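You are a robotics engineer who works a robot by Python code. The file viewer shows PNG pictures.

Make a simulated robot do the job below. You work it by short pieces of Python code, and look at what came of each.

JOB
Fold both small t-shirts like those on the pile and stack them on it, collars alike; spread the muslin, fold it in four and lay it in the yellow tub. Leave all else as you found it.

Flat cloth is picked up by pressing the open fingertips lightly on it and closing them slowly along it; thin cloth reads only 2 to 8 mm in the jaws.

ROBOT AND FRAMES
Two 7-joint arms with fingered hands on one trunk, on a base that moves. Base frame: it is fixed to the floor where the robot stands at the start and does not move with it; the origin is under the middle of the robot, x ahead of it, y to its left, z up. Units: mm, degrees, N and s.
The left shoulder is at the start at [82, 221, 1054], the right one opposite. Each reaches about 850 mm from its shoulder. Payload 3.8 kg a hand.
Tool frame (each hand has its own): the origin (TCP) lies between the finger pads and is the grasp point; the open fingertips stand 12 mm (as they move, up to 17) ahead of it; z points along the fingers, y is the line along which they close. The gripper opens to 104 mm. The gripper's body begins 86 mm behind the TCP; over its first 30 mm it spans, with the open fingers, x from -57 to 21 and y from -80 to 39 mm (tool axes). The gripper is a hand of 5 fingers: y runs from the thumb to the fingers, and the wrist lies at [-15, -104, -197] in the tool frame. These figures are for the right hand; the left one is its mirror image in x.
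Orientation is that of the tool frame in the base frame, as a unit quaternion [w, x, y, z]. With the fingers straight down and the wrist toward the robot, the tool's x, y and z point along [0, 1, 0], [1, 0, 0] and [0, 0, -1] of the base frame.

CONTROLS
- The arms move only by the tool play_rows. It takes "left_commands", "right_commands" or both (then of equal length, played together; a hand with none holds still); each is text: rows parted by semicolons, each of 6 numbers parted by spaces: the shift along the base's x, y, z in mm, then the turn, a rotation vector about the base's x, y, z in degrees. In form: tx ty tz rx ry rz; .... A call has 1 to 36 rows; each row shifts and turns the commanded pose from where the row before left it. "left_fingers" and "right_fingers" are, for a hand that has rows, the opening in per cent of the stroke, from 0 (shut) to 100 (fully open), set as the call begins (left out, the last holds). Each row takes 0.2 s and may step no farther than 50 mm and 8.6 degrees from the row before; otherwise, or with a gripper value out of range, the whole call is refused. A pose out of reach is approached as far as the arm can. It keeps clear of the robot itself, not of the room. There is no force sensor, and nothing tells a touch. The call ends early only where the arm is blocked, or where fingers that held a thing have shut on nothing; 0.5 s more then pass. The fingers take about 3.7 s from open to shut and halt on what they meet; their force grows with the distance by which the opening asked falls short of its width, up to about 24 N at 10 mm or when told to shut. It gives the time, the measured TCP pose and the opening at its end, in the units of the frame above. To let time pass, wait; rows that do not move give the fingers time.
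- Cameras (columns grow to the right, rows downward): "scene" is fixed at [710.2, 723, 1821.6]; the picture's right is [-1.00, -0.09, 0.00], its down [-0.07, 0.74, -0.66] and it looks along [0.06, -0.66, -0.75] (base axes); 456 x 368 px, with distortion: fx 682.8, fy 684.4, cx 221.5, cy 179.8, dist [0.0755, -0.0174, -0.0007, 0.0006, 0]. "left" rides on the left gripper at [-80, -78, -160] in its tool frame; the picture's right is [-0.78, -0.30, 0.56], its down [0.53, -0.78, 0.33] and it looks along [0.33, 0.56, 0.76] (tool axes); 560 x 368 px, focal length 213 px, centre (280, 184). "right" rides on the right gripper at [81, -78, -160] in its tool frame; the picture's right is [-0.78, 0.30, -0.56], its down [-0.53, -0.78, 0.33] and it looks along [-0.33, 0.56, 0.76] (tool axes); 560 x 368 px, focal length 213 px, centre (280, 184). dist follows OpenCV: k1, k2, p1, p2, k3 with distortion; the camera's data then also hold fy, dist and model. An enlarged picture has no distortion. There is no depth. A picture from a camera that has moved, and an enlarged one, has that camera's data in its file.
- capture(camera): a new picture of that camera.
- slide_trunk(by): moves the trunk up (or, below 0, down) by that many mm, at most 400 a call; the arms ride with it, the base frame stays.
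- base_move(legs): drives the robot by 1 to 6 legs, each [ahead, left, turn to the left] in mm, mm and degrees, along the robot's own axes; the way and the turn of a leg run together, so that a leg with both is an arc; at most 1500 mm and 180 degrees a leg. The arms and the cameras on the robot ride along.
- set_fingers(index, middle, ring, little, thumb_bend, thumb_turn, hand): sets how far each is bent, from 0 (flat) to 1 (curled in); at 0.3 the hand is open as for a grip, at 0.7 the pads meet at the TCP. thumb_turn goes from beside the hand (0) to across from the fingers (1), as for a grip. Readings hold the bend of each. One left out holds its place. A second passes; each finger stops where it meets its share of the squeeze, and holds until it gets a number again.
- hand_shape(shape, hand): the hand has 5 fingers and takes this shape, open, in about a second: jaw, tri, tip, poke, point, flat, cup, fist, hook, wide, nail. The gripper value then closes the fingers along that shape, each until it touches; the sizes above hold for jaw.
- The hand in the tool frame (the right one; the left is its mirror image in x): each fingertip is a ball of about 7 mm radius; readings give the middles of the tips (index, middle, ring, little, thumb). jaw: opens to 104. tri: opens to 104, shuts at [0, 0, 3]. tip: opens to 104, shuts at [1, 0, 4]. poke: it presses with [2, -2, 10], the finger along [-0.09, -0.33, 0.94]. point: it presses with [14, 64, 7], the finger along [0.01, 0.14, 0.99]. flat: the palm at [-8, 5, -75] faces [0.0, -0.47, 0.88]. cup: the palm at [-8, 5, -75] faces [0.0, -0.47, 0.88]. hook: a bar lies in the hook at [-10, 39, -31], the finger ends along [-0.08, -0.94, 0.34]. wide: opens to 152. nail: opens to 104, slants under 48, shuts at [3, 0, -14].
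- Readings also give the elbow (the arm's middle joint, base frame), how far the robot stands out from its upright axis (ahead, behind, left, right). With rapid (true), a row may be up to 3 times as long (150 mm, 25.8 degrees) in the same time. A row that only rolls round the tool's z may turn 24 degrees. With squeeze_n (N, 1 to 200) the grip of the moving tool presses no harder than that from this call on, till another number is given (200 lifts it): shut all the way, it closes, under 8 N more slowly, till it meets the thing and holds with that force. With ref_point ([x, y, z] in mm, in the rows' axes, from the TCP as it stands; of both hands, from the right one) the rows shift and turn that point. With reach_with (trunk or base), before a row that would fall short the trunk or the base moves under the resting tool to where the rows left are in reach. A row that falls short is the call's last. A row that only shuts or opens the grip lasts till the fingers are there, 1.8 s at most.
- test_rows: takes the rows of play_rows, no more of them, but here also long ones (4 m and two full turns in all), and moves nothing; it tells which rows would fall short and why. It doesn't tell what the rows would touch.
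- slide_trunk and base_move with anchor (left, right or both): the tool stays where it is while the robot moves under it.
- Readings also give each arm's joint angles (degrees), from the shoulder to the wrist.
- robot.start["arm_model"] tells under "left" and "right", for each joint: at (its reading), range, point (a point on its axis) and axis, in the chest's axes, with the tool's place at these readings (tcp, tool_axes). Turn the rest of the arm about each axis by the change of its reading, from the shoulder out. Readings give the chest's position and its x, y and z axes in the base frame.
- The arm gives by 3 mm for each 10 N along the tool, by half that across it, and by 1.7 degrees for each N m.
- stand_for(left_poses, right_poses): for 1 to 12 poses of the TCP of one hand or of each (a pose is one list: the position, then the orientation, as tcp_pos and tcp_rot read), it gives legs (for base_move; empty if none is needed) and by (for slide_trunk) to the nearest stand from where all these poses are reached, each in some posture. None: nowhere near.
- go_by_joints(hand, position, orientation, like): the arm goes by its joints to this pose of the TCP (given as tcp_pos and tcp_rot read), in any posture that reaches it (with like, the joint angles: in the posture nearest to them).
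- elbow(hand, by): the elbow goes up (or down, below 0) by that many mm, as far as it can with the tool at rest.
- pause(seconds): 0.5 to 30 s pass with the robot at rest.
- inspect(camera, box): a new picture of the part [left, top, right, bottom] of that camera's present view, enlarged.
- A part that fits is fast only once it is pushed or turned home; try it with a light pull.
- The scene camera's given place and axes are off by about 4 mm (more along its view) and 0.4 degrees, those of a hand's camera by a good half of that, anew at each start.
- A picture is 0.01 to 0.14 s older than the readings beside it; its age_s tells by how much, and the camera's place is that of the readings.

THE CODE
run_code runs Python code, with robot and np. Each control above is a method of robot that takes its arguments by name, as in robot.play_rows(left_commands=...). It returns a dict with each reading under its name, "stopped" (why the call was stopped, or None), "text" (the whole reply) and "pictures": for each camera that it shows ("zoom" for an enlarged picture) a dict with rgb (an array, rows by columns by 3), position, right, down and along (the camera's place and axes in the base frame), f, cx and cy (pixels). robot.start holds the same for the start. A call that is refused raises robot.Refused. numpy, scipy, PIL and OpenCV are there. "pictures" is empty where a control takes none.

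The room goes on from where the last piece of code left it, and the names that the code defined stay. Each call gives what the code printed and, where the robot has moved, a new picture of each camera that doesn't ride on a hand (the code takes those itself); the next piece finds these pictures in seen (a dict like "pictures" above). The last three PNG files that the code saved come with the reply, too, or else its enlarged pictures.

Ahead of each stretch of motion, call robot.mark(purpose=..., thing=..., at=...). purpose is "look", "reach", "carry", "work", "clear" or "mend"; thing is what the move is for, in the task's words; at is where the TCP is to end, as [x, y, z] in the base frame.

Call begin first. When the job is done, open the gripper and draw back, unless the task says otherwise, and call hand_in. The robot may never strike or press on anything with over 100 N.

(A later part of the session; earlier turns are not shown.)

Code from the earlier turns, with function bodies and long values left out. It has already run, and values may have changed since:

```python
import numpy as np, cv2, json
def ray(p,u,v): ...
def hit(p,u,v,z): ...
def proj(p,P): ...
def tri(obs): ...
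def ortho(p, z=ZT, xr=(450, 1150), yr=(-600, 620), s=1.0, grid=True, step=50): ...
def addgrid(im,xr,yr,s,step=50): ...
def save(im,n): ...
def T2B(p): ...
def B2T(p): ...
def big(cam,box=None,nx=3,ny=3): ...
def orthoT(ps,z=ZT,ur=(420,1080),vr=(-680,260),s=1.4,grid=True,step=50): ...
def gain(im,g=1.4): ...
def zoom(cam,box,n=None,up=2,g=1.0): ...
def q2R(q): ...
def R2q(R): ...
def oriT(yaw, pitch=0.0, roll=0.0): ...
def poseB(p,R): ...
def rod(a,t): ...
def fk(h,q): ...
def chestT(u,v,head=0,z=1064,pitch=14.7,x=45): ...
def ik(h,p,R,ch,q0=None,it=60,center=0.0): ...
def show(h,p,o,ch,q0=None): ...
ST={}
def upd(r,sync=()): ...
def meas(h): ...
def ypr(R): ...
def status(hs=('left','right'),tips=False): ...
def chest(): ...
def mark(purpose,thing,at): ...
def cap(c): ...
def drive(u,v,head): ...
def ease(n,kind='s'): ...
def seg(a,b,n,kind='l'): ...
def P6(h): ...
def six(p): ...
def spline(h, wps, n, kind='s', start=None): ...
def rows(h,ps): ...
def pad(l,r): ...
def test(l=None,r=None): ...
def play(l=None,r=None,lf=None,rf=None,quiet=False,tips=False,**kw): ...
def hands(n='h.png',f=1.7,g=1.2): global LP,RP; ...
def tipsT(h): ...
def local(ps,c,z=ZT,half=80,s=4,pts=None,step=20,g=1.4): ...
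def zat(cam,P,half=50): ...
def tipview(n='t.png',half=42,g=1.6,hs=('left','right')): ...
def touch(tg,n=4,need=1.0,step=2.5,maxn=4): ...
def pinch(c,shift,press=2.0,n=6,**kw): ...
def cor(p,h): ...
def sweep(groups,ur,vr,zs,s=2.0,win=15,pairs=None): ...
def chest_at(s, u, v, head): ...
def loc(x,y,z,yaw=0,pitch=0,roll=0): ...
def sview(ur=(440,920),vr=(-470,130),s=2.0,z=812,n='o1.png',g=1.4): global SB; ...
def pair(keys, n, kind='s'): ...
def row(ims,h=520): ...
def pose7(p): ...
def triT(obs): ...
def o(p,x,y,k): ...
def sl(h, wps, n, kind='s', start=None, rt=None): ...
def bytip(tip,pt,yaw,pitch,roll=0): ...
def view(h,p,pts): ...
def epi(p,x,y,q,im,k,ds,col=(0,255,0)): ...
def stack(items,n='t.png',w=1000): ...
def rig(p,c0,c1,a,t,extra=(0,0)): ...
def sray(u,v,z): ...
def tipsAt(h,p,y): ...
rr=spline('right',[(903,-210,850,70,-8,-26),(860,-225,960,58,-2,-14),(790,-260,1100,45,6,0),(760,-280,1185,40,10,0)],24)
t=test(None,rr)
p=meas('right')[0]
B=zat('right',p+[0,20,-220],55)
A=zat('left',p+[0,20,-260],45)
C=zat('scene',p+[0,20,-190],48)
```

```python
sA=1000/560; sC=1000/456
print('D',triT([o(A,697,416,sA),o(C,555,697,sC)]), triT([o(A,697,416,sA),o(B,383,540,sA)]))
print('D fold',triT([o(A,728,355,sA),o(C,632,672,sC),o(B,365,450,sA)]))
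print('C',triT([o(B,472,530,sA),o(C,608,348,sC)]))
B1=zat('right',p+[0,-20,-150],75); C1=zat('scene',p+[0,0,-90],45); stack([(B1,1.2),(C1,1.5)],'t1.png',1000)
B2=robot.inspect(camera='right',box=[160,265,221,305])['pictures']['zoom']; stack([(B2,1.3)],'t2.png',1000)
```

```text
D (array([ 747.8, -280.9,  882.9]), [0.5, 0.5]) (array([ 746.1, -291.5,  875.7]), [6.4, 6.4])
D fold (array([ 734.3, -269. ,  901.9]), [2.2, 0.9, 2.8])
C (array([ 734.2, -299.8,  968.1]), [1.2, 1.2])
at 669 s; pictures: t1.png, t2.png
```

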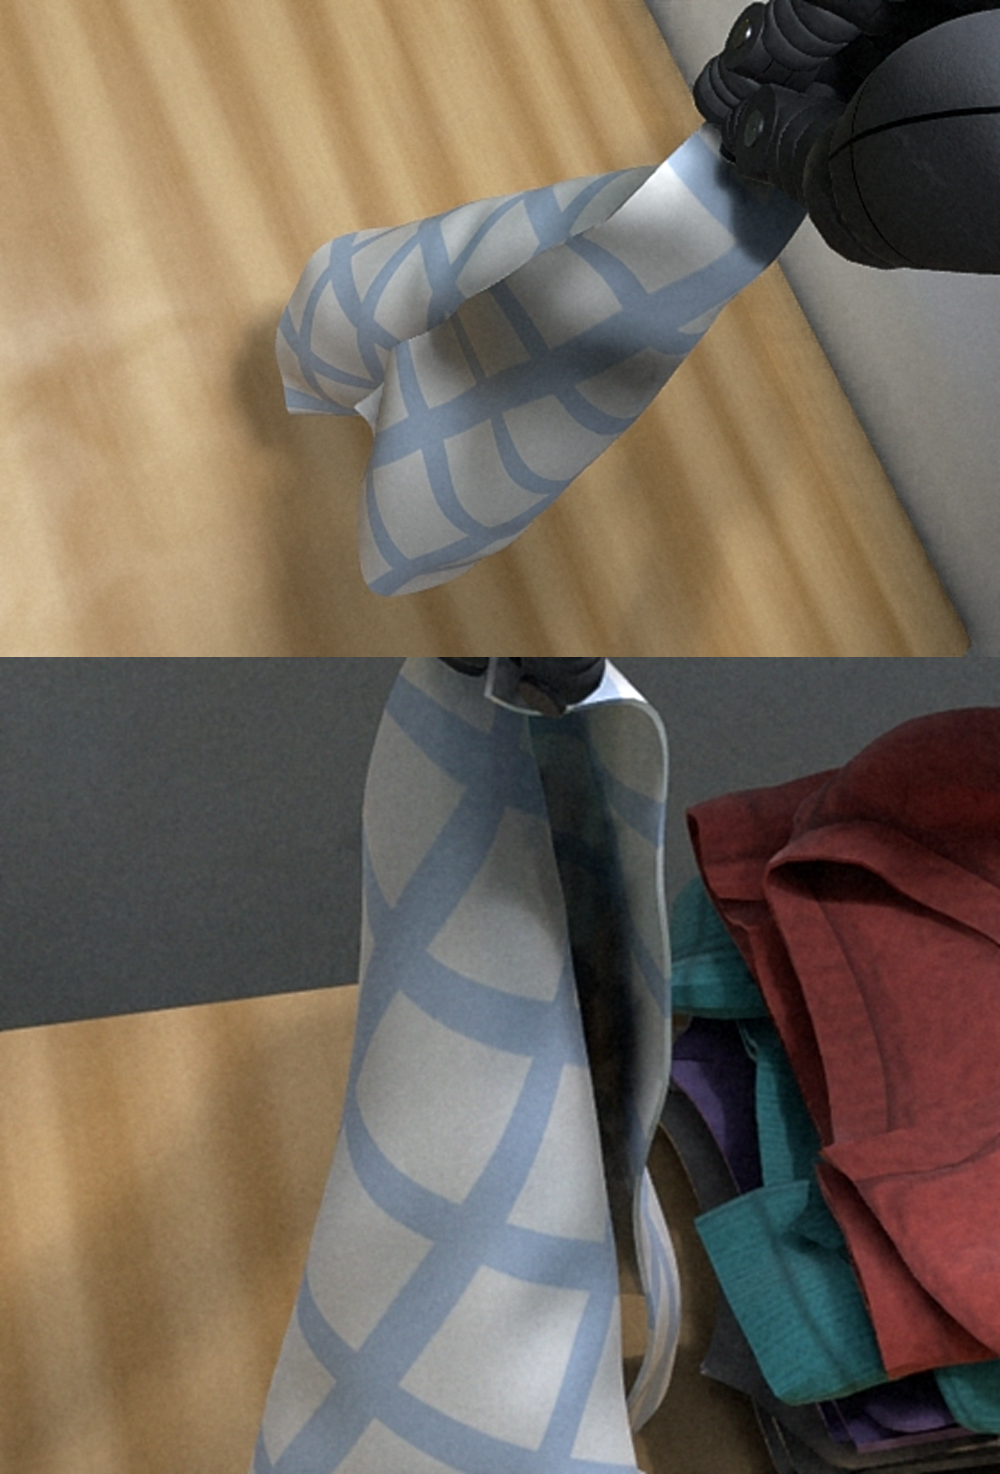

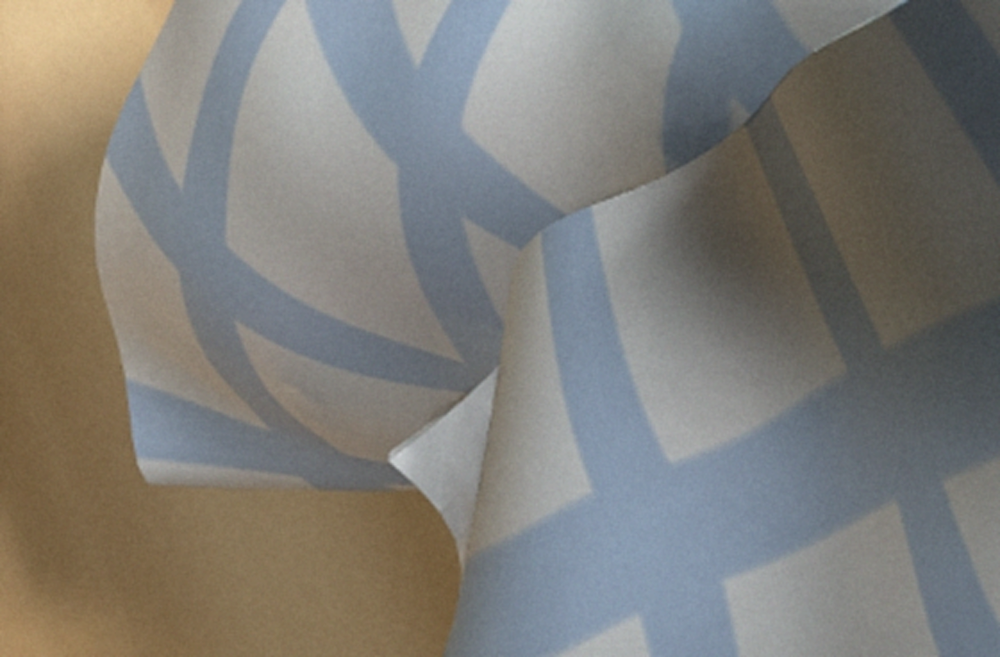

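```python
r=spline('right',[(785,-240,1135,40,10,0),(775,-215,1102,40,10,0),(715,-215,1084,40,10,0),(660,-220,1072,40,10,0)],16)
l=spline('left',[(680,-10,935,-50,20,0)],16)
t=test(l,r)
if t['text'].startswith('every'):
    play(l,r)
    hands('h.png')
    p=meas('right')[0]
    B=zat('right',p+[20,0,-180],80); A=zat('left',p+[30,0,-190],80); C=zat('scene',p+[50,0,-180],70)
    stack([(B,1.2),(A,1.1)],'t1.png',1000); stack([(C,1.4)],'t2.png',1000)
```

```text
left 16 max step 5.6 mm 0.8 deg
right 16 max step 20.3 mm 0.0 deg
every row is in reach
left fingertips at the last pose, as now bent (base frame): [[674.0, 157.0, 938.0], [683.0, 172.0, 938.0], [691.0, 186.0, 942.0], [698.0, 200.0, 954.0], [641.0, 187.0, 923.0]]
right fingertips at the last pose, as now bent (base frame): [[693.0, -25.0, 1069.0], [708.0, -35.0, 1068.0], [719.0, -47.0, 1072.0], [730.0, -55.0, 1084.0], [697.0, -33.0, 1070.0]]
t 673.0 stopped None base [ 221. -230.] 0.1 chest [ 231. -227. 1155.] [-227.0, 229.0]
  left [680.9 -10.2 933.7] [-49.6  20.   -0.4] dev [ 0.9 -0.2 -1.3] w 31.6 q [ 26.  88. -30. 123. 110. -28. -33.] elb [ 303.  287. 1135.]
  right [ 660.7 -220.4 1072.1] [40.3 10.   0.2] dev [ 0.7 -0.4  0.1] w 0.0 q [ 74.  33. -47. 126.  58. -88.  35.] elb [ 514. -587. 1062.]
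at 677 s; pictures: scene, h.png, t1.png, t2.png
```

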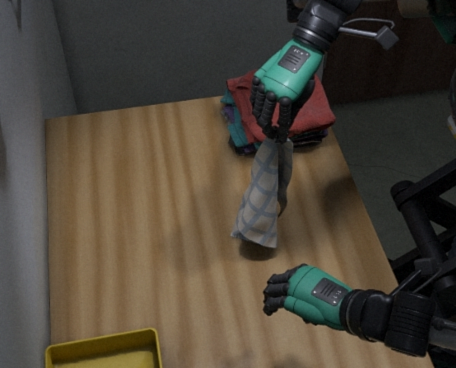

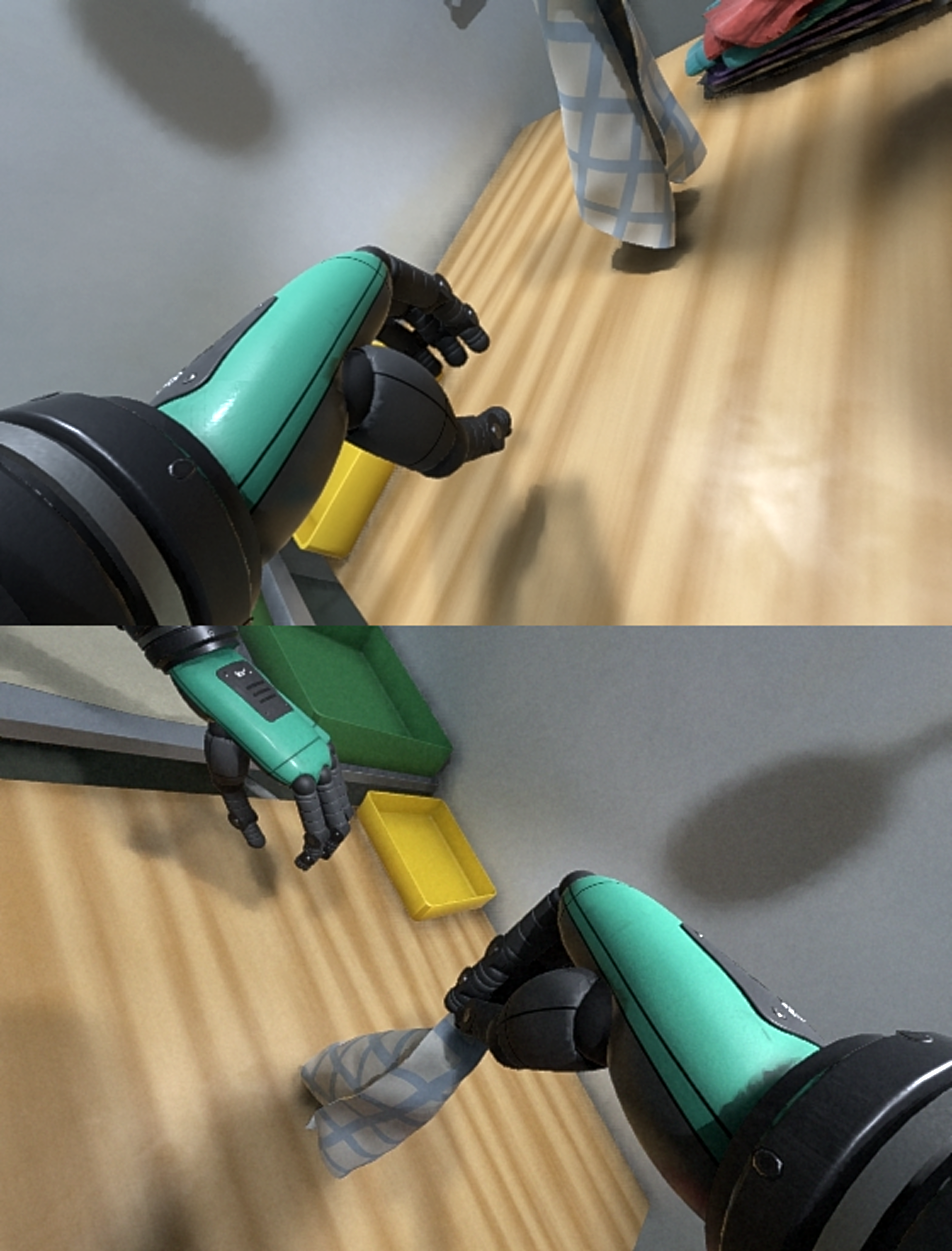

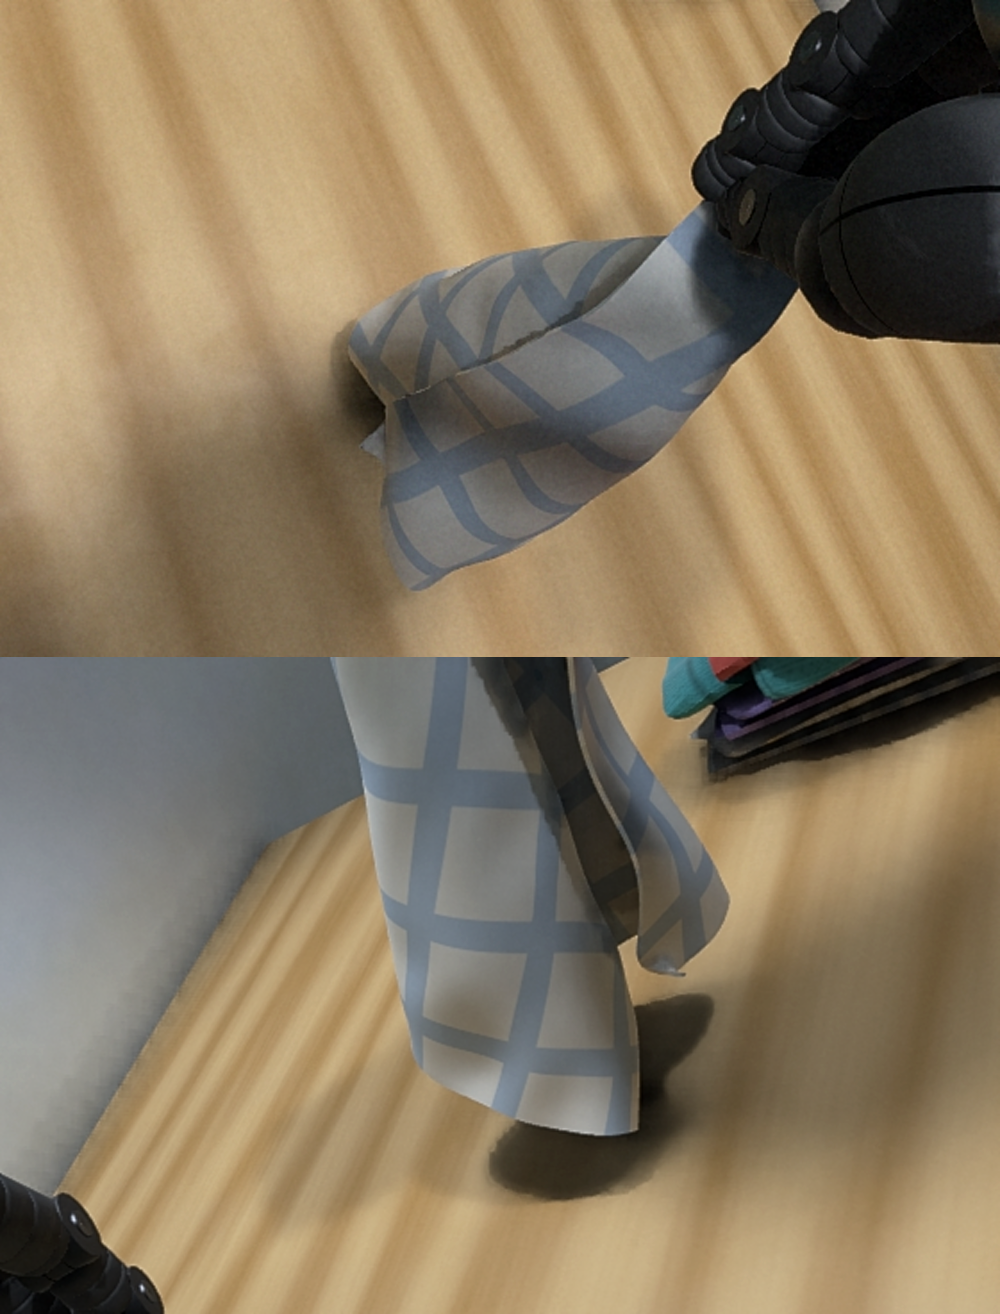

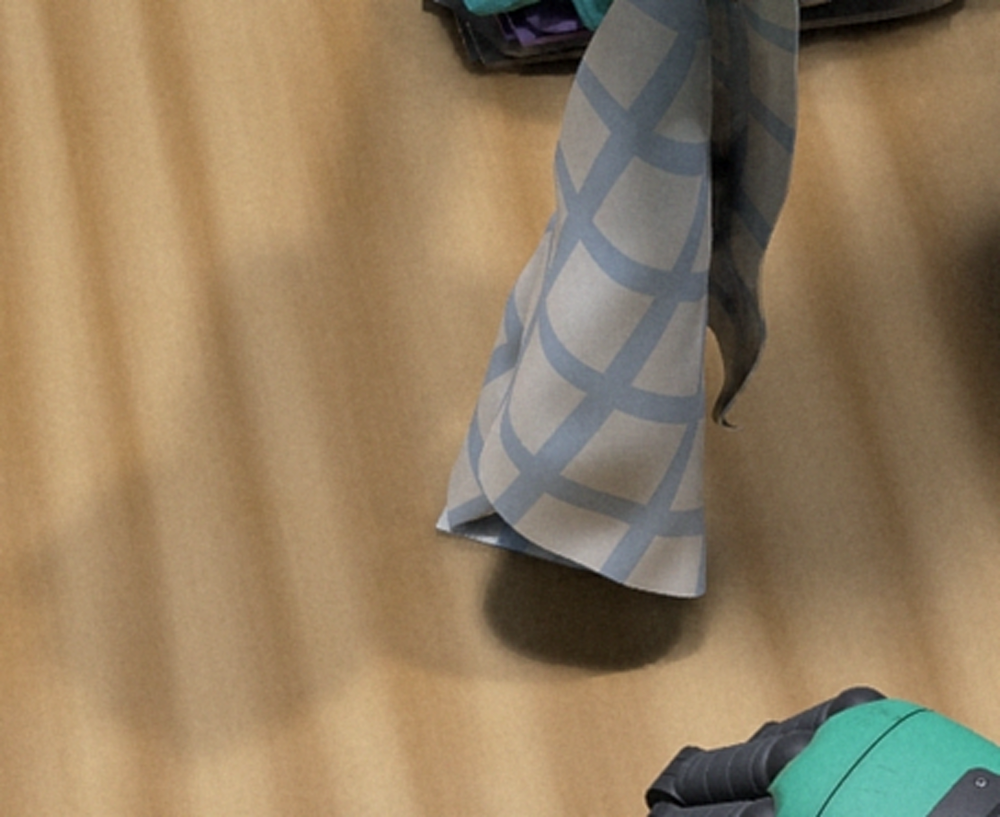

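```python
sA=1000/560; sC=1000/456
print('C tip',triT([o(A,685,975-657,sA),o(B,361,447,sA),o(C,736,427,sC)]))
print('C curl',triT([o(A,645,967-657,sA),o(C,716,418,sC)]))
print('edge bulge',triT([o(A,636,870-657,sA),o(B,388,402,sA)]), triT([o(A,636,870-657,sA),o(C,762,275,sC)]))
print('right fold',triT([o(A,728,905-657,sA),o(B,415,590,sA)]))
print('left lobe near',triT([o(A,637,1130-657,sA),o(B,350,350,sA),o(C,703,597,sC)]))
print('D',triT([o(C,437,527,sC),o(A,420,1070-657,sA)]))
A2=zat('left',[640,-245,870],26); B2=zat('right',[640,-245,870],26); stack([(A2,1.3),(B2,1.4)],'t1.png',1000)
```

```text
C tip (array([ 636.3, -230.2,  859.2]), [4.8, 4.1, 2.1])
C curl (array([ 645.6, -218.8,  876.5]), [0.1, 0.1])
edge bulge (array([ 634.9, -222.1,  906.8]), [4.4, 4.4]) (array([ 635.1, -231.9,  912. ]), [10.5, 10.5])
right fold (array([ 637.9, -284.2,  845.9]), [2.8, 2.8])
left lobe near (array([ 654.2, -194.7,  825.5]), [5.0, 3.6, 4.2])
D (array([ 733. , -210.1,  859.2]), [3.3, 3.3])
at 677 s; pictures: t1.png
```

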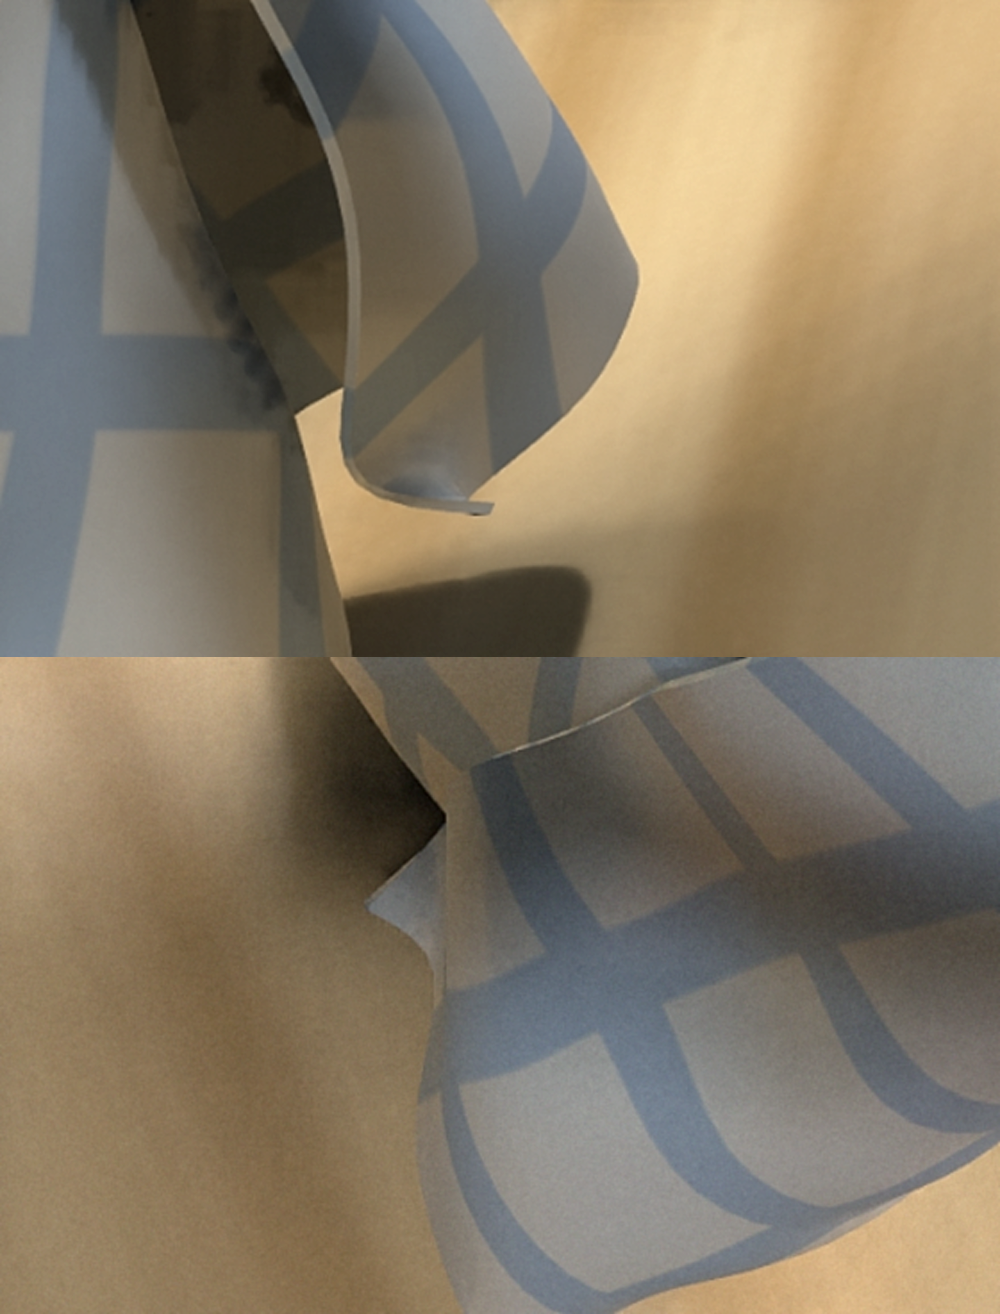

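```python
r=spline('right',[(655,-222,1052,40,10,0),(605,-228,1042,40,10,0)],8)
t=test(None,r)
if t['text'].startswith('every'):
    play(None,r)
    p=meas('right')[0]
    B=zat('right',p+[20,0,-170],80); A=zat('left',p+[20,0,-170],80); C=zat('scene',p+[50,0,-180],65)
    stack([(B,1.3),(A,1.2)],'t1.png',1000); stack([(C,1.4)],'t2.png',1000)
```

```text
right 8 max step 11.7 mm 0.0 deg
every row is in reach
right fingertips at the last pose, as now bent (base frame): [[642.0, -48.0, 1039.0], [658.0, -58.0, 1038.0], [668.0, -70.0, 1042.0], [679.0, -78.0, 1054.0], [646.0, -56.0, 1040.0]]
t 678.5 stopped None base [ 221. -230.] 0.1 chest [ 231. -227. 1155.] [-227.0, 229.0]
  right [ 605.4 -228.  1042.4] [40.  10.   0.2] dev [ 0.4 -0.   0.4] w 0.0 q [ 68.  37. -48. 139.  55. -89.  42.] elb [ 494. -606. 1044.]
at 680 s; pictures: scene, t1.png, t2.png
```

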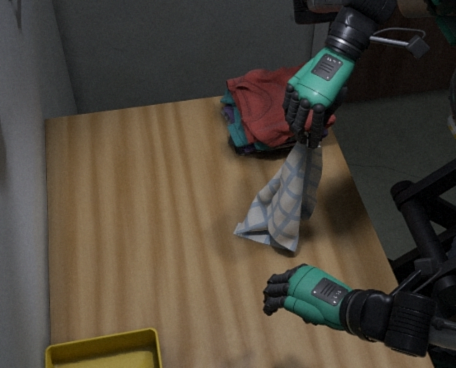

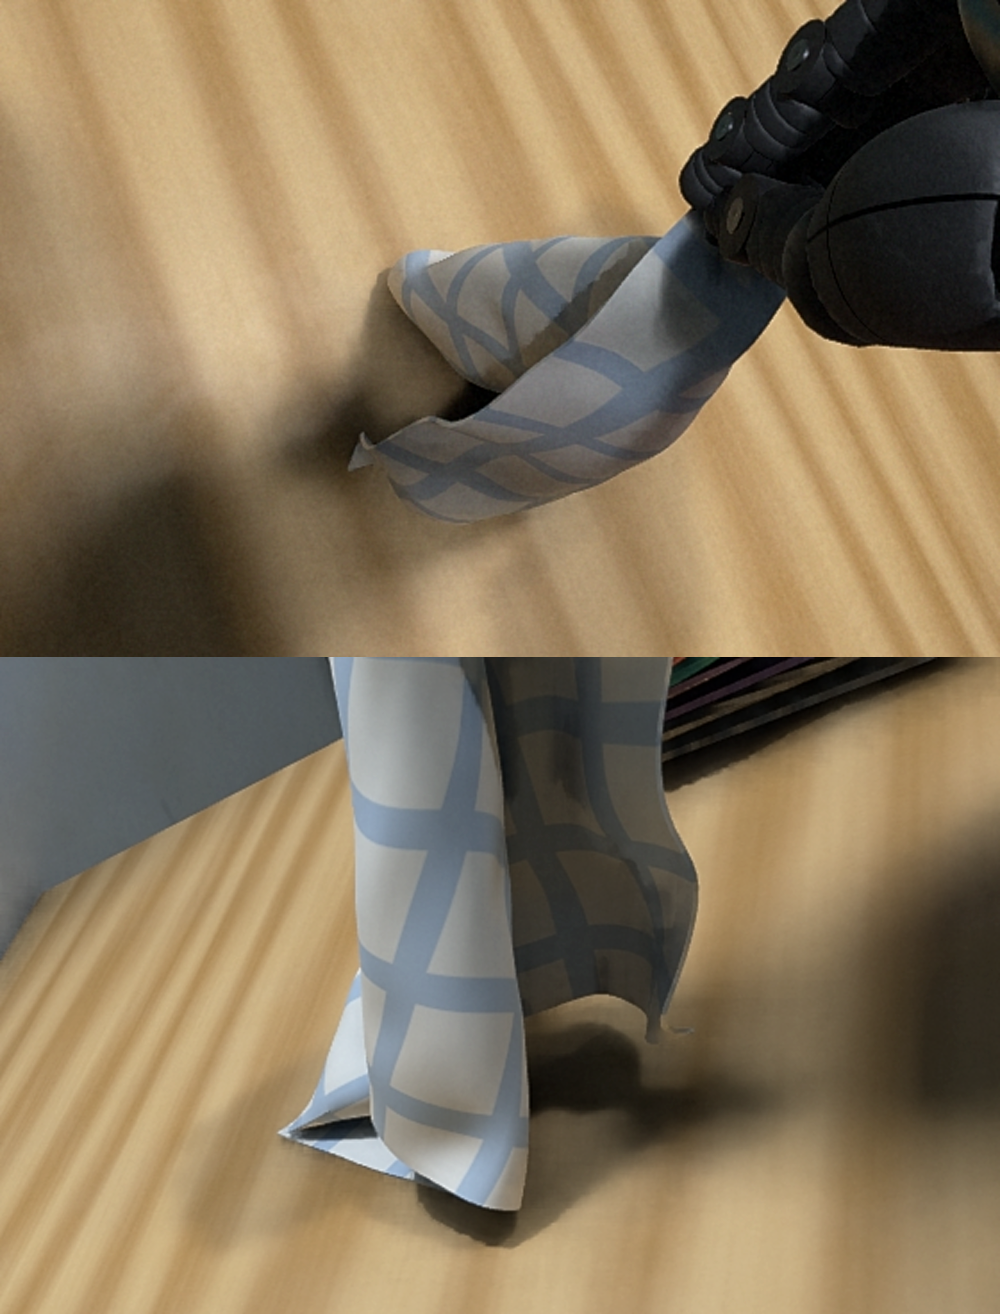

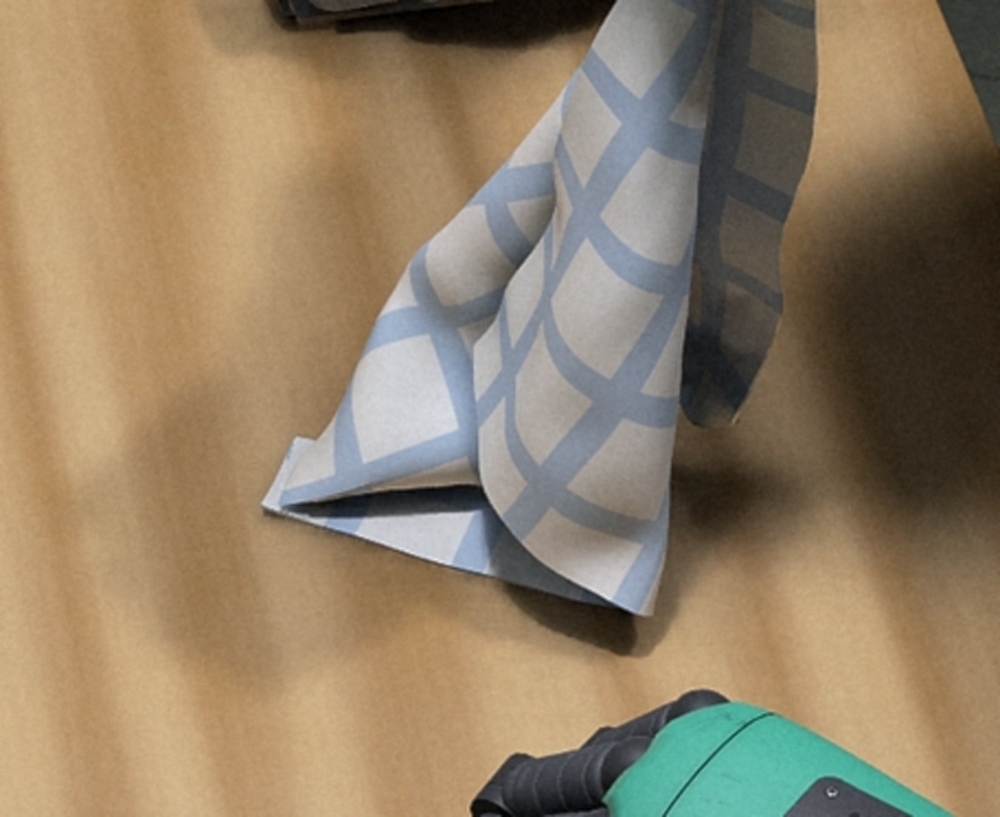

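```python
sA=1000/560; sC=1000/456
print('C tip',triT([o(A,695,1030-657,sA),o(B,348,470,sA)]))
print('curl',triT([o(A,663,1020-657,sA),o(B,362,434,sA)]), triT([o(A,663,1020-657,sA),o(C,738,415,sC)]))
print('stripe',triT([o(A,695,875-657,sA),o(B,435,418,sA),o(C,781,303,sC)]))
print('left lobe near',triT([o(A,522,1205-657,sA),o(B,388,278,sA),o(C,652,613,sC)]))
A2=zat('left',[570,-235,860],30); B2=zat('right',[570,-235,860],30); stack([(A2,1.6),(B2,1.6)],'t1.png',1000)
C2=zat('scene',[580,-235,865],25); stack([(C2,1.8)],'t2.png',1000)
```

```text
C tip (array([ 581.9, -244.6,  825.2]), [5.8, 5.8])
curl (array([ 586.6, -235.8,  838.5]), [6.1, 6.1]) (array([ 588.1, -218.3,  855.8]), [1.3, 1.3])
stripe (array([ 579.7, -237.4,  886.5]), [2.4, 7.9, 7.0])
left lobe near (array([ 620.6, -184.6,  818.2]), [5.5, 3.8, 2.9])
at 680 s; pictures: t1.png, t2.png
```

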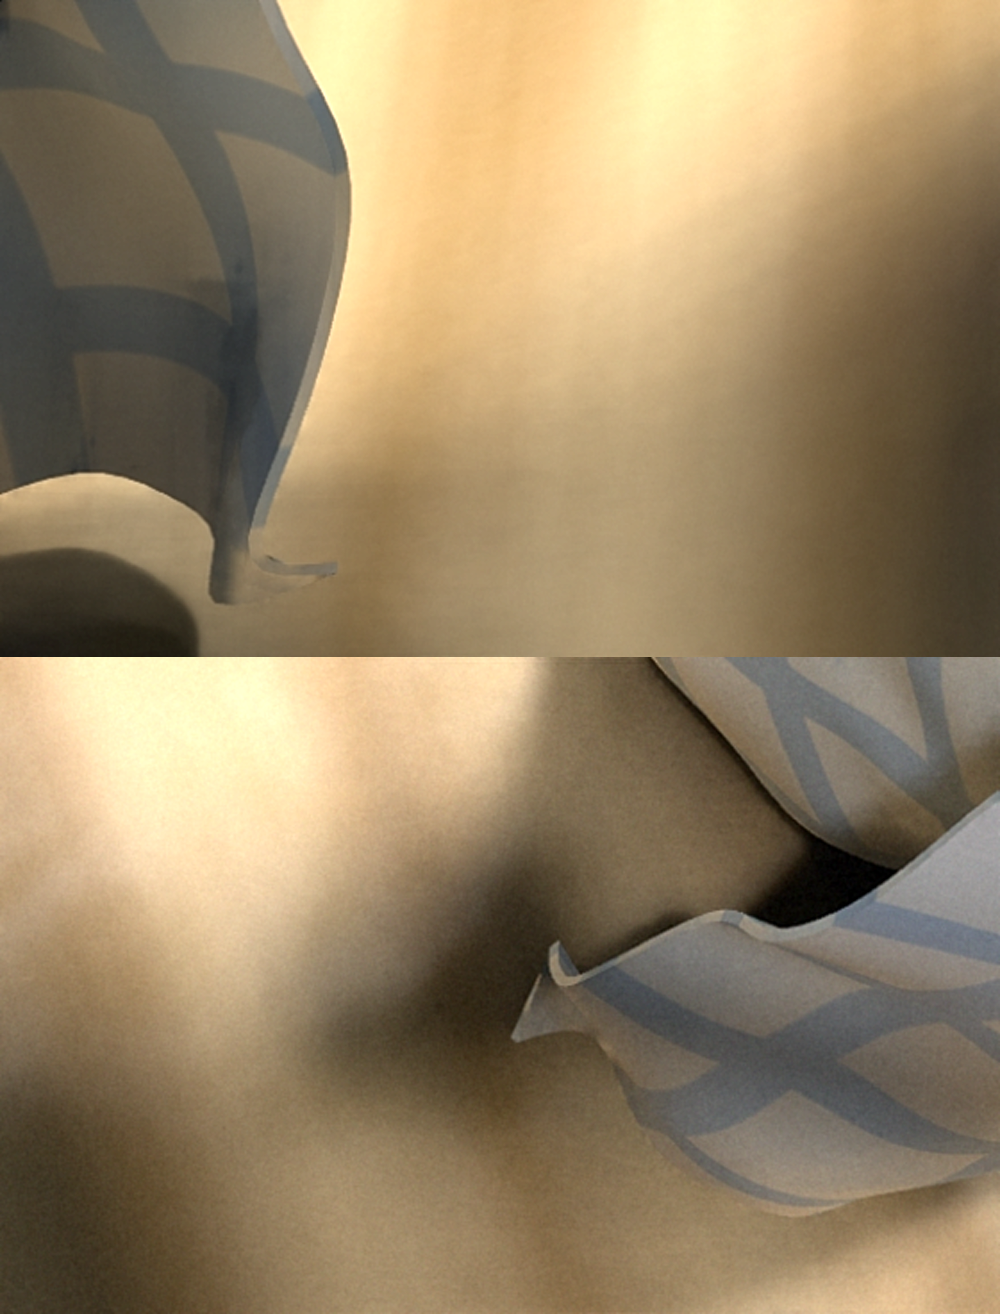

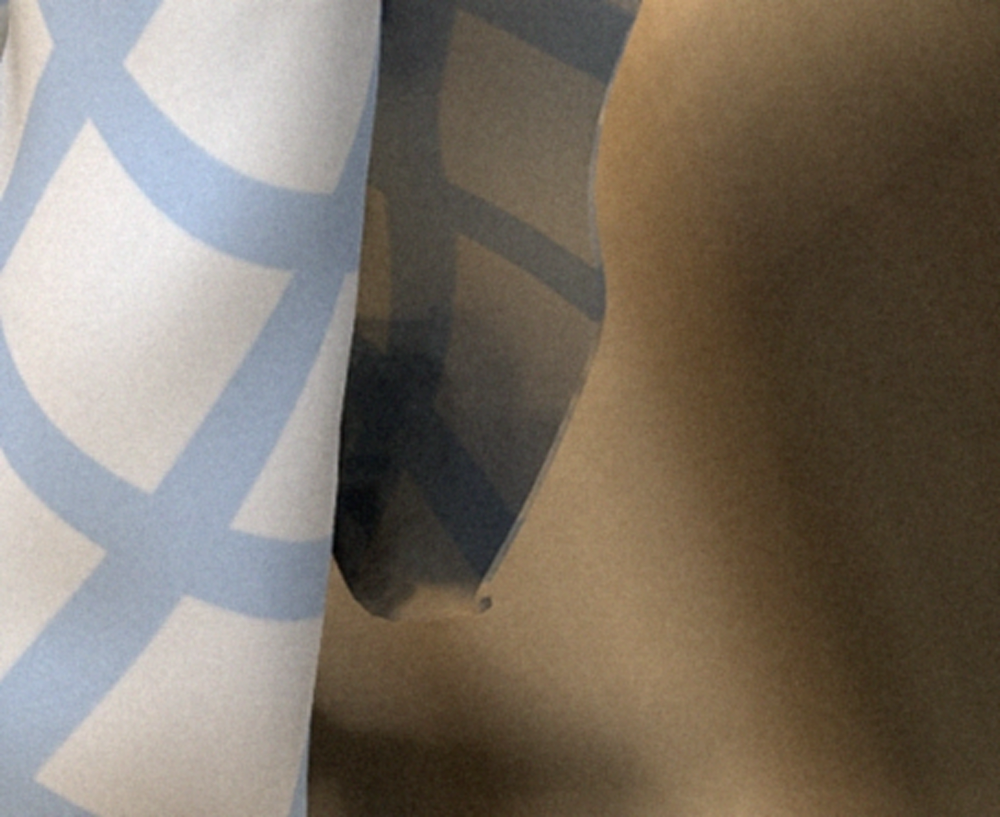

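```python
for o_ in ((62,0,-55),(50,0,-55),(45,0,-45),(55,-15,-50)):
    g=six((594,-248,850)+o_); print(o_); print(tipsAt('left',g,23)); 
    R=oriT(*o_); print('wrist',(g[:3]+R@np.array([15,-104,-197.])).round(),'cam',(g[:3]+R@np.array([-80,-78,-160.])).round())
    pre=g.copy(); pre[:3]-=60*R[:,2]
    l=sl('left',[(600,-110,925,10,5,-30),pre,g],18)
    t=test(l,None)
    try: show('left',g[:3],o_,chest(),ST['left_joint angles'])
    except Exception as e: print(e)
```

```text
(62, 0, -55)
[[ 611. -231.  853.]
 [ 602. -226.  839.]
 [ 591. -220.  827.]
 [ 575. -208.  822.]
 [ 585. -269.  848.]]
wrist [ 395. -260.  951.] cam [ 482. -277. 1007.]
left 18 max step 24.5 mm 9.2 deg
left hand would fall short: row 6, 7, 8, 9, 10, 11, 12, 13, 14, 15, 16, 17, 18 (row 6: joint 4 at its end (1 is at the shoulder); short by 6.0 mm and 2.0 degrees; another posture of the arm reaches the last pose; with reach_with the robot looks for a place from which the rows are in reach)
left fingertips at the last pose, as now bent (base frame): [[651.0, -56.0, 852.0], [642.0, -54.0, 838.0], [630.0, -51.0, 827.0], [612.0, -46.0, 820.0], [638.0, -100.0, 847.0]]
left [ 594. -248.  850.] (62, 0, -55) err 0 marg 20 [ -4.   7. -59. 124. -65. -84. 130.] [223.   6. 861.]
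(50, 0, -55)
[[ 614. -235.  853.]
 [ 606. -228.  839.]
 [ 596. -220.  827.]
 [ 584. -205.  822.]
 [ 581. -267.  848.]]
wrist [ 397. -218.  951.] cam [ 479. -253. 1007.]
left 18 max step 22.9 mm 8.5 deg
left hand would fall short: row 7, 8, 9, 10, 11, 12, 13, 14, 15 (row 7: joint 4 at its end (1 is at the shoulder); short by 16.0 mm and 7.0 degrees; another posture of the arm reaches the last pose; with reach_with the robot looks for a place from which the rows are in reach)
left fingertips at the last pose, as now bent (base frame): [[655.0, -59.0, 852.0], [647.0, -55.0, 838.0], [635.0, -50.0, 827.0], [619.0, -40.0, 821.0], [633.0, -99.0, 847.0]]
left [ 594. -248.  850.] (50, 0, -55) err 0 marg 14 [ -8.  13. -54. 130. -56. -72. 122.] [209.  39. 866.]
(45, 0, -45)
[[ 615. -237.  851.]
 [ 607. -228.  839.]
 [ 596. -218.  830.]
 [ 584. -202.  829.]
 [ 579. -266.  848.]]
wrist [ 414. -216.  979.] cam [ 499. -263. 1020.]
left 18 max step 26.1 mm 7.9 deg
left hand would fall short: row 7, 8, 9, 10, 11, 12, 13, 14, 15 (row 7: joint 4 at its end (1 is at the shoulder); short by 9.0 mm and 4.0 degrees; another posture of the arm reaches the last pose; with reach_with the robot looks for a place from which the rows are in reach)
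left fingertips at the last pose, as now bent (base frame): [[658.0, -61.0, 850.0], [647.0, -55.0, 838.0], [635.0, -48.0, 830.0], [618.0, -36.0, 827.0], [631.0, -98.0, 847.0]]
left [ 594. -248.  850.] (45, 0, -45) err 0 marg 12 [ -2.  13. -54. 132. -45. -81. 108.] [236.  35. 861.]
(55, -15, -50)
[[ 613. -233.  846.]
 [ 602. -230.  833.]
 [ 589. -224.  823.]
 [ 574. -211.  820.]
 [ 583. -268.  854.]]
wrist [ 422. -214.  988.] cam [ 517. -234. 1029.]
left 18 max step 23.5 mm 9.1 deg
left hand would fall short: row 6, 7, 8, 9, 10, 11, 12, 13, 14, 15, 16, 17, 18 (row 6: joint 4 at its end (1 is at the shoulder); short by 6.0 mm and 3.0 degrees; another posture of the arm reaches the last pose; with reach_with the robot looks for a place from which the rows are in reach)
left fingertips at the last pose, as now bent (base frame): [[654.0, -58.0, 845.0], [643.0, -58.0, 832.0], [629.0, -56.0, 823.0], [611.0, -49.0, 818.0], [635.0, -99.0, 853.0]]
left [ 594. -248.  850.] (55, -15, -50) err 0 marg 11 [ -4.  10. -52. 133. -40. -84. 121.] [229.  21. 860.]
at 680 s; pictures: scene
```

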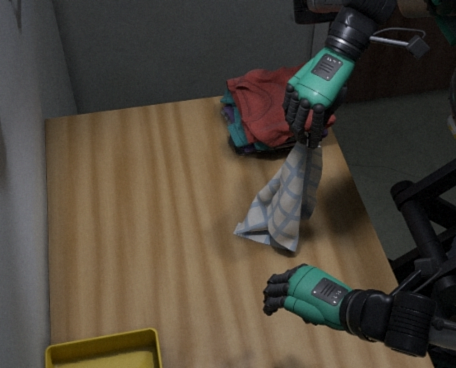

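```python
ch=chest(); print(ch)
def shifted(ch,du,dv=0):
    c=list(ch); c[0]=np.array(c[0])+T2B([du,dv,0]); return tuple(c)
for du in (-110,-150,-190):
    c2=shifted(ch,du)
    for o_ in ((55,0,-52),):
        show('left',(594,-248,850),o_,c2,[10,40,-50,110,0,-50,60])
    show('left',(580,-150,900),(20,5,-35),c2,[10,40,-50,110,0,-50,60])
    show('left',(780,-100,1040),(-20,10,0),c2,[10,40,-50,110,0,-50,60])
    show('right',(780,-310,1040),(20,10,0),c2,ST['right_joint angles'])
```

```text
(array([ 231.42413104, -226.67651305, 1155.2       ]), array([[ 9.90398655e-01, -6.55692781e-04,  1.37855071e-01],
       [ 6.58904271e-04,  9.99958989e-01,  1.71257598e-04],
       [-1.37900000e-01,  0.00000000e+00,  9.90400000e-01]]))
left (594, -248, 850) (55, 0, -52) err 0 marg 24 [  8.  10. -45. 120. -41. -76. 118.] [188.  -7. 859.]
left (580, -150, 900) (20, 5, -35) err 0 marg 7 [ 16.  46. -28. 137.  16. -68.  84.] [222. 165. 943.]
left (780, -100, 1040) (-20, 10, 0) err 0 marg 42 [ 75.  35. -45.  86.  54. -73.  16.] [ 404.  116. 1072.]
right (780, -310, 1040) (20, 10, 0) err 0 marg 44 [ 83.  26. -57.  82.  50. -71.  28.] [ 434. -582. 1096.]
left (594, -248, 850) (55, 0, -52) err 0 marg 29 [ 14.  11. -43. 115. -35. -74. 118.] [180. -13. 863.]
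left (580, -150, 900) (20, 5, -35) err 0 marg 15 [ 22.  45. -28. 129.  21. -66.  81.] [204. 150. 947.]
left (780, -100, 1040) (-20, 10, 0) err 0 marg 45 [ 79.  31. -45.  73.  54. -70.   9.] [ 381.   84. 1084.]
right (780, -310, 1040) (20, 10, 0) err 0 marg 42 [ 86.  19. -58.  68.  51. -67.  22.] [ 408. -559. 1108.]
left (594, -248, 850) (55, 0, -52) err 0 marg 34 [ 20.  11. -41. 109. -30. -72. 118.] [170. -20. 871.]
left (580, -150, 900) (20, 5, -35) err 0 marg 22 [ 28.  44. -29. 122.  24. -63.  77.] [187. 133. 950.]
left (780, -100, 1040) (-20, 10, 0) err 0 marg 48 [ 84.  25. -46.  57.  56. -66.   0.] [ 359.   46. 1103.]
right (780, -310, 1040) (20, 10, 0) err 0 marg 33 [ 91.  10. -59.  50.  53. -62.  15.] [ 379. -527. 1129.]
at 680 s; pictures: none, as the robot has not moved
```

```python
mark('reach','muslin: second corner',[594,-248,850])
res=robot.base_move(legs=[drive(52,-230,0)],anchor='right'); upd(res,('left','right')); status()
o_=(55,0,-52); g=six((594,-248,851)+o_); R=oriT(*o_); pre=g.copy(); pre[:3]-=55*R[:,2]
l=sl('left',[(540,-125,925,5,8,-28),pre],20)
t=test(l+[g],None)
p=meas('right')[0]
B=zat('right',p+[20,0,-170],80); C=zat('scene',p+[50,0,-180],65); stack([(B,1.3),(C,1.4)],'t1.png',900)
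```

```text
t 683.8 stopped None base [  56. -229.] 0.0 chest [  67. -227. 1154.] [-227.0, 230.0]
  left [516.1 -10.  933.9] [-49.6  20.   -0.4] dev [0. 0. 0.] w 31.6 q [ 26.  88. -30. 123. 110. -29. -33.] elb [ 138.  286. 1135.]
  right [ 610.  -227.  1042.8] [40.4 10.  -0.1] dev [0. 0. 0.] w 0.0 q [ 74.  29. -50. 103.  57. -77.  20.] elb [ 358. -568. 1058.]
left 21 max step 55.0 mm 6.8 deg
every row is in reach
left fingertips at the last pose, as now bent (base frame): [[653.0, -58.0, 853.0], [643.0, -54.0, 840.0], [631.0, -50.0, 830.0], [613.0, -42.0, 825.0], [634.0, -100.0, 849.0]]
at 684 s; pictures: scene, t1.png
```

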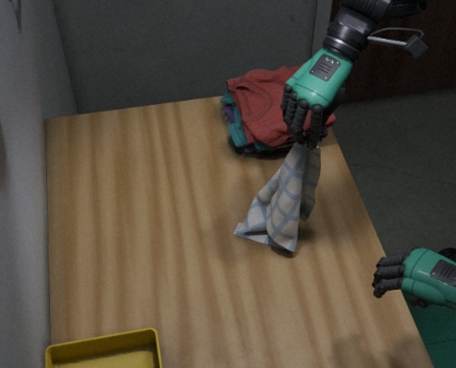

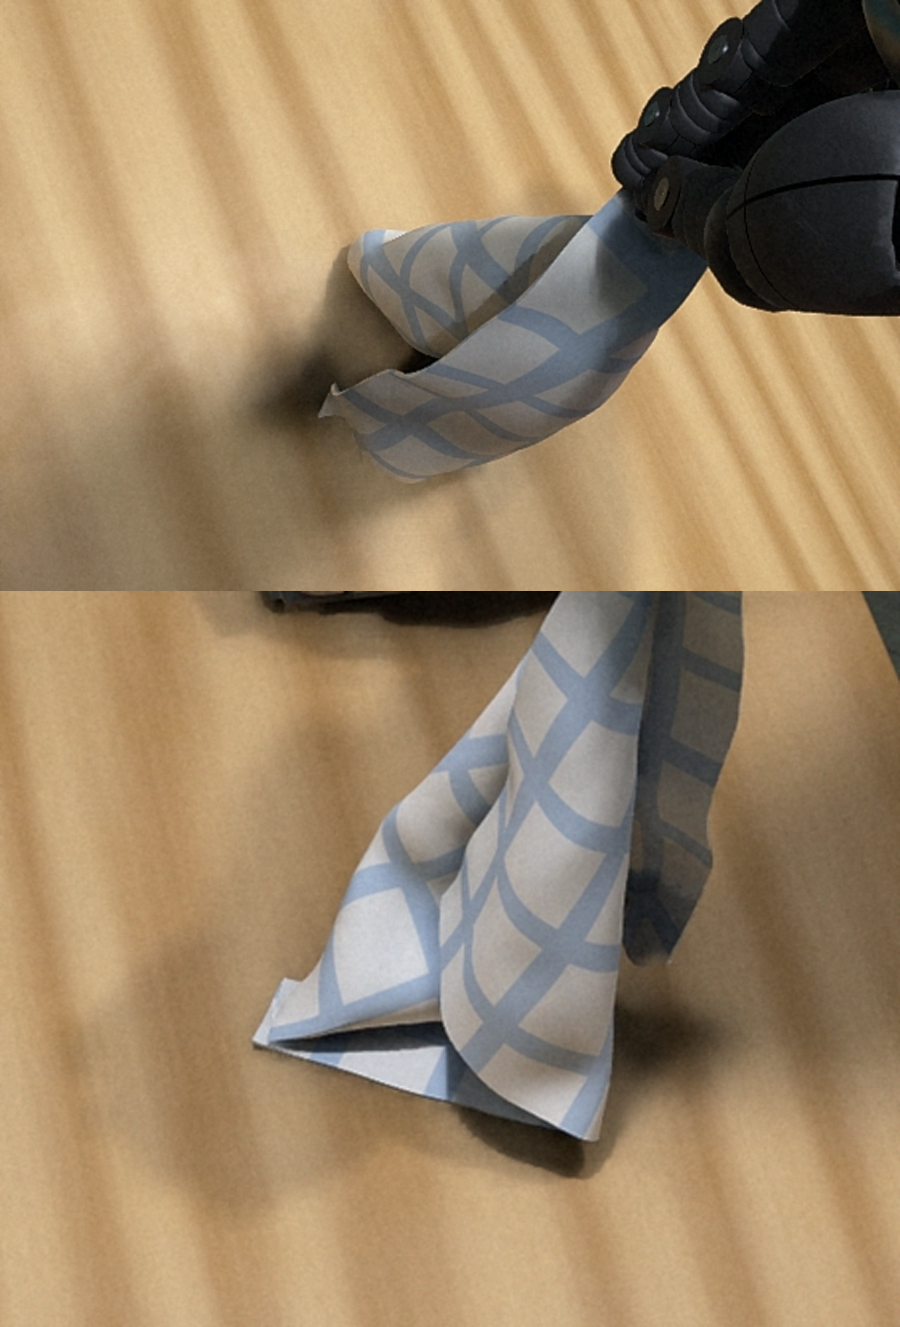

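```python
play(l,None,lf=32)
A=zat('left',[592,-243,848],45); B=zat('right',[585,-235,850],45)
def overlay(pic,pts,g=1.4,s=2):
    im=cv2.resize(gain(pic['rgb'],g),None,fx=s,fy=s,interpolation=cv2.INTER_CUBIC)
    for i,P in enumerate(pts):
        uv,_=proj(pic,T2B(P)); xy=tuple((uv*s).astype(int)); cv2.circle(im,xy,6,(255,0,0),2); cv2.putText(im,'imrlt'[i%5],(xy[0]+8,xy[1]),0,0.6,(255,0,0),2)
    return im
g=six((598,-247,851,55,0,-52))
save(np.vstack([overlay(A,tipsAt('left',g,24)),overlay(B,tipsAt('left',g,24)+[-5,0,-5])]),'t1.png')
```

```text
t 688.1 stopped None base [  56. -229.] 0.0 chest [  67. -227. 1154.] [-227.0, 230.0]
  left [ 558.7 -223.3  884.8] [ 54.9   0.  -51.7] dev [ 0.2 -0.1 -0.1] w 33.3 q [ 23.  14. -50. 119. -31. -86. 121.] elb [197.  42. 873.]
at 688 s; pictures: scene, t1.png
```

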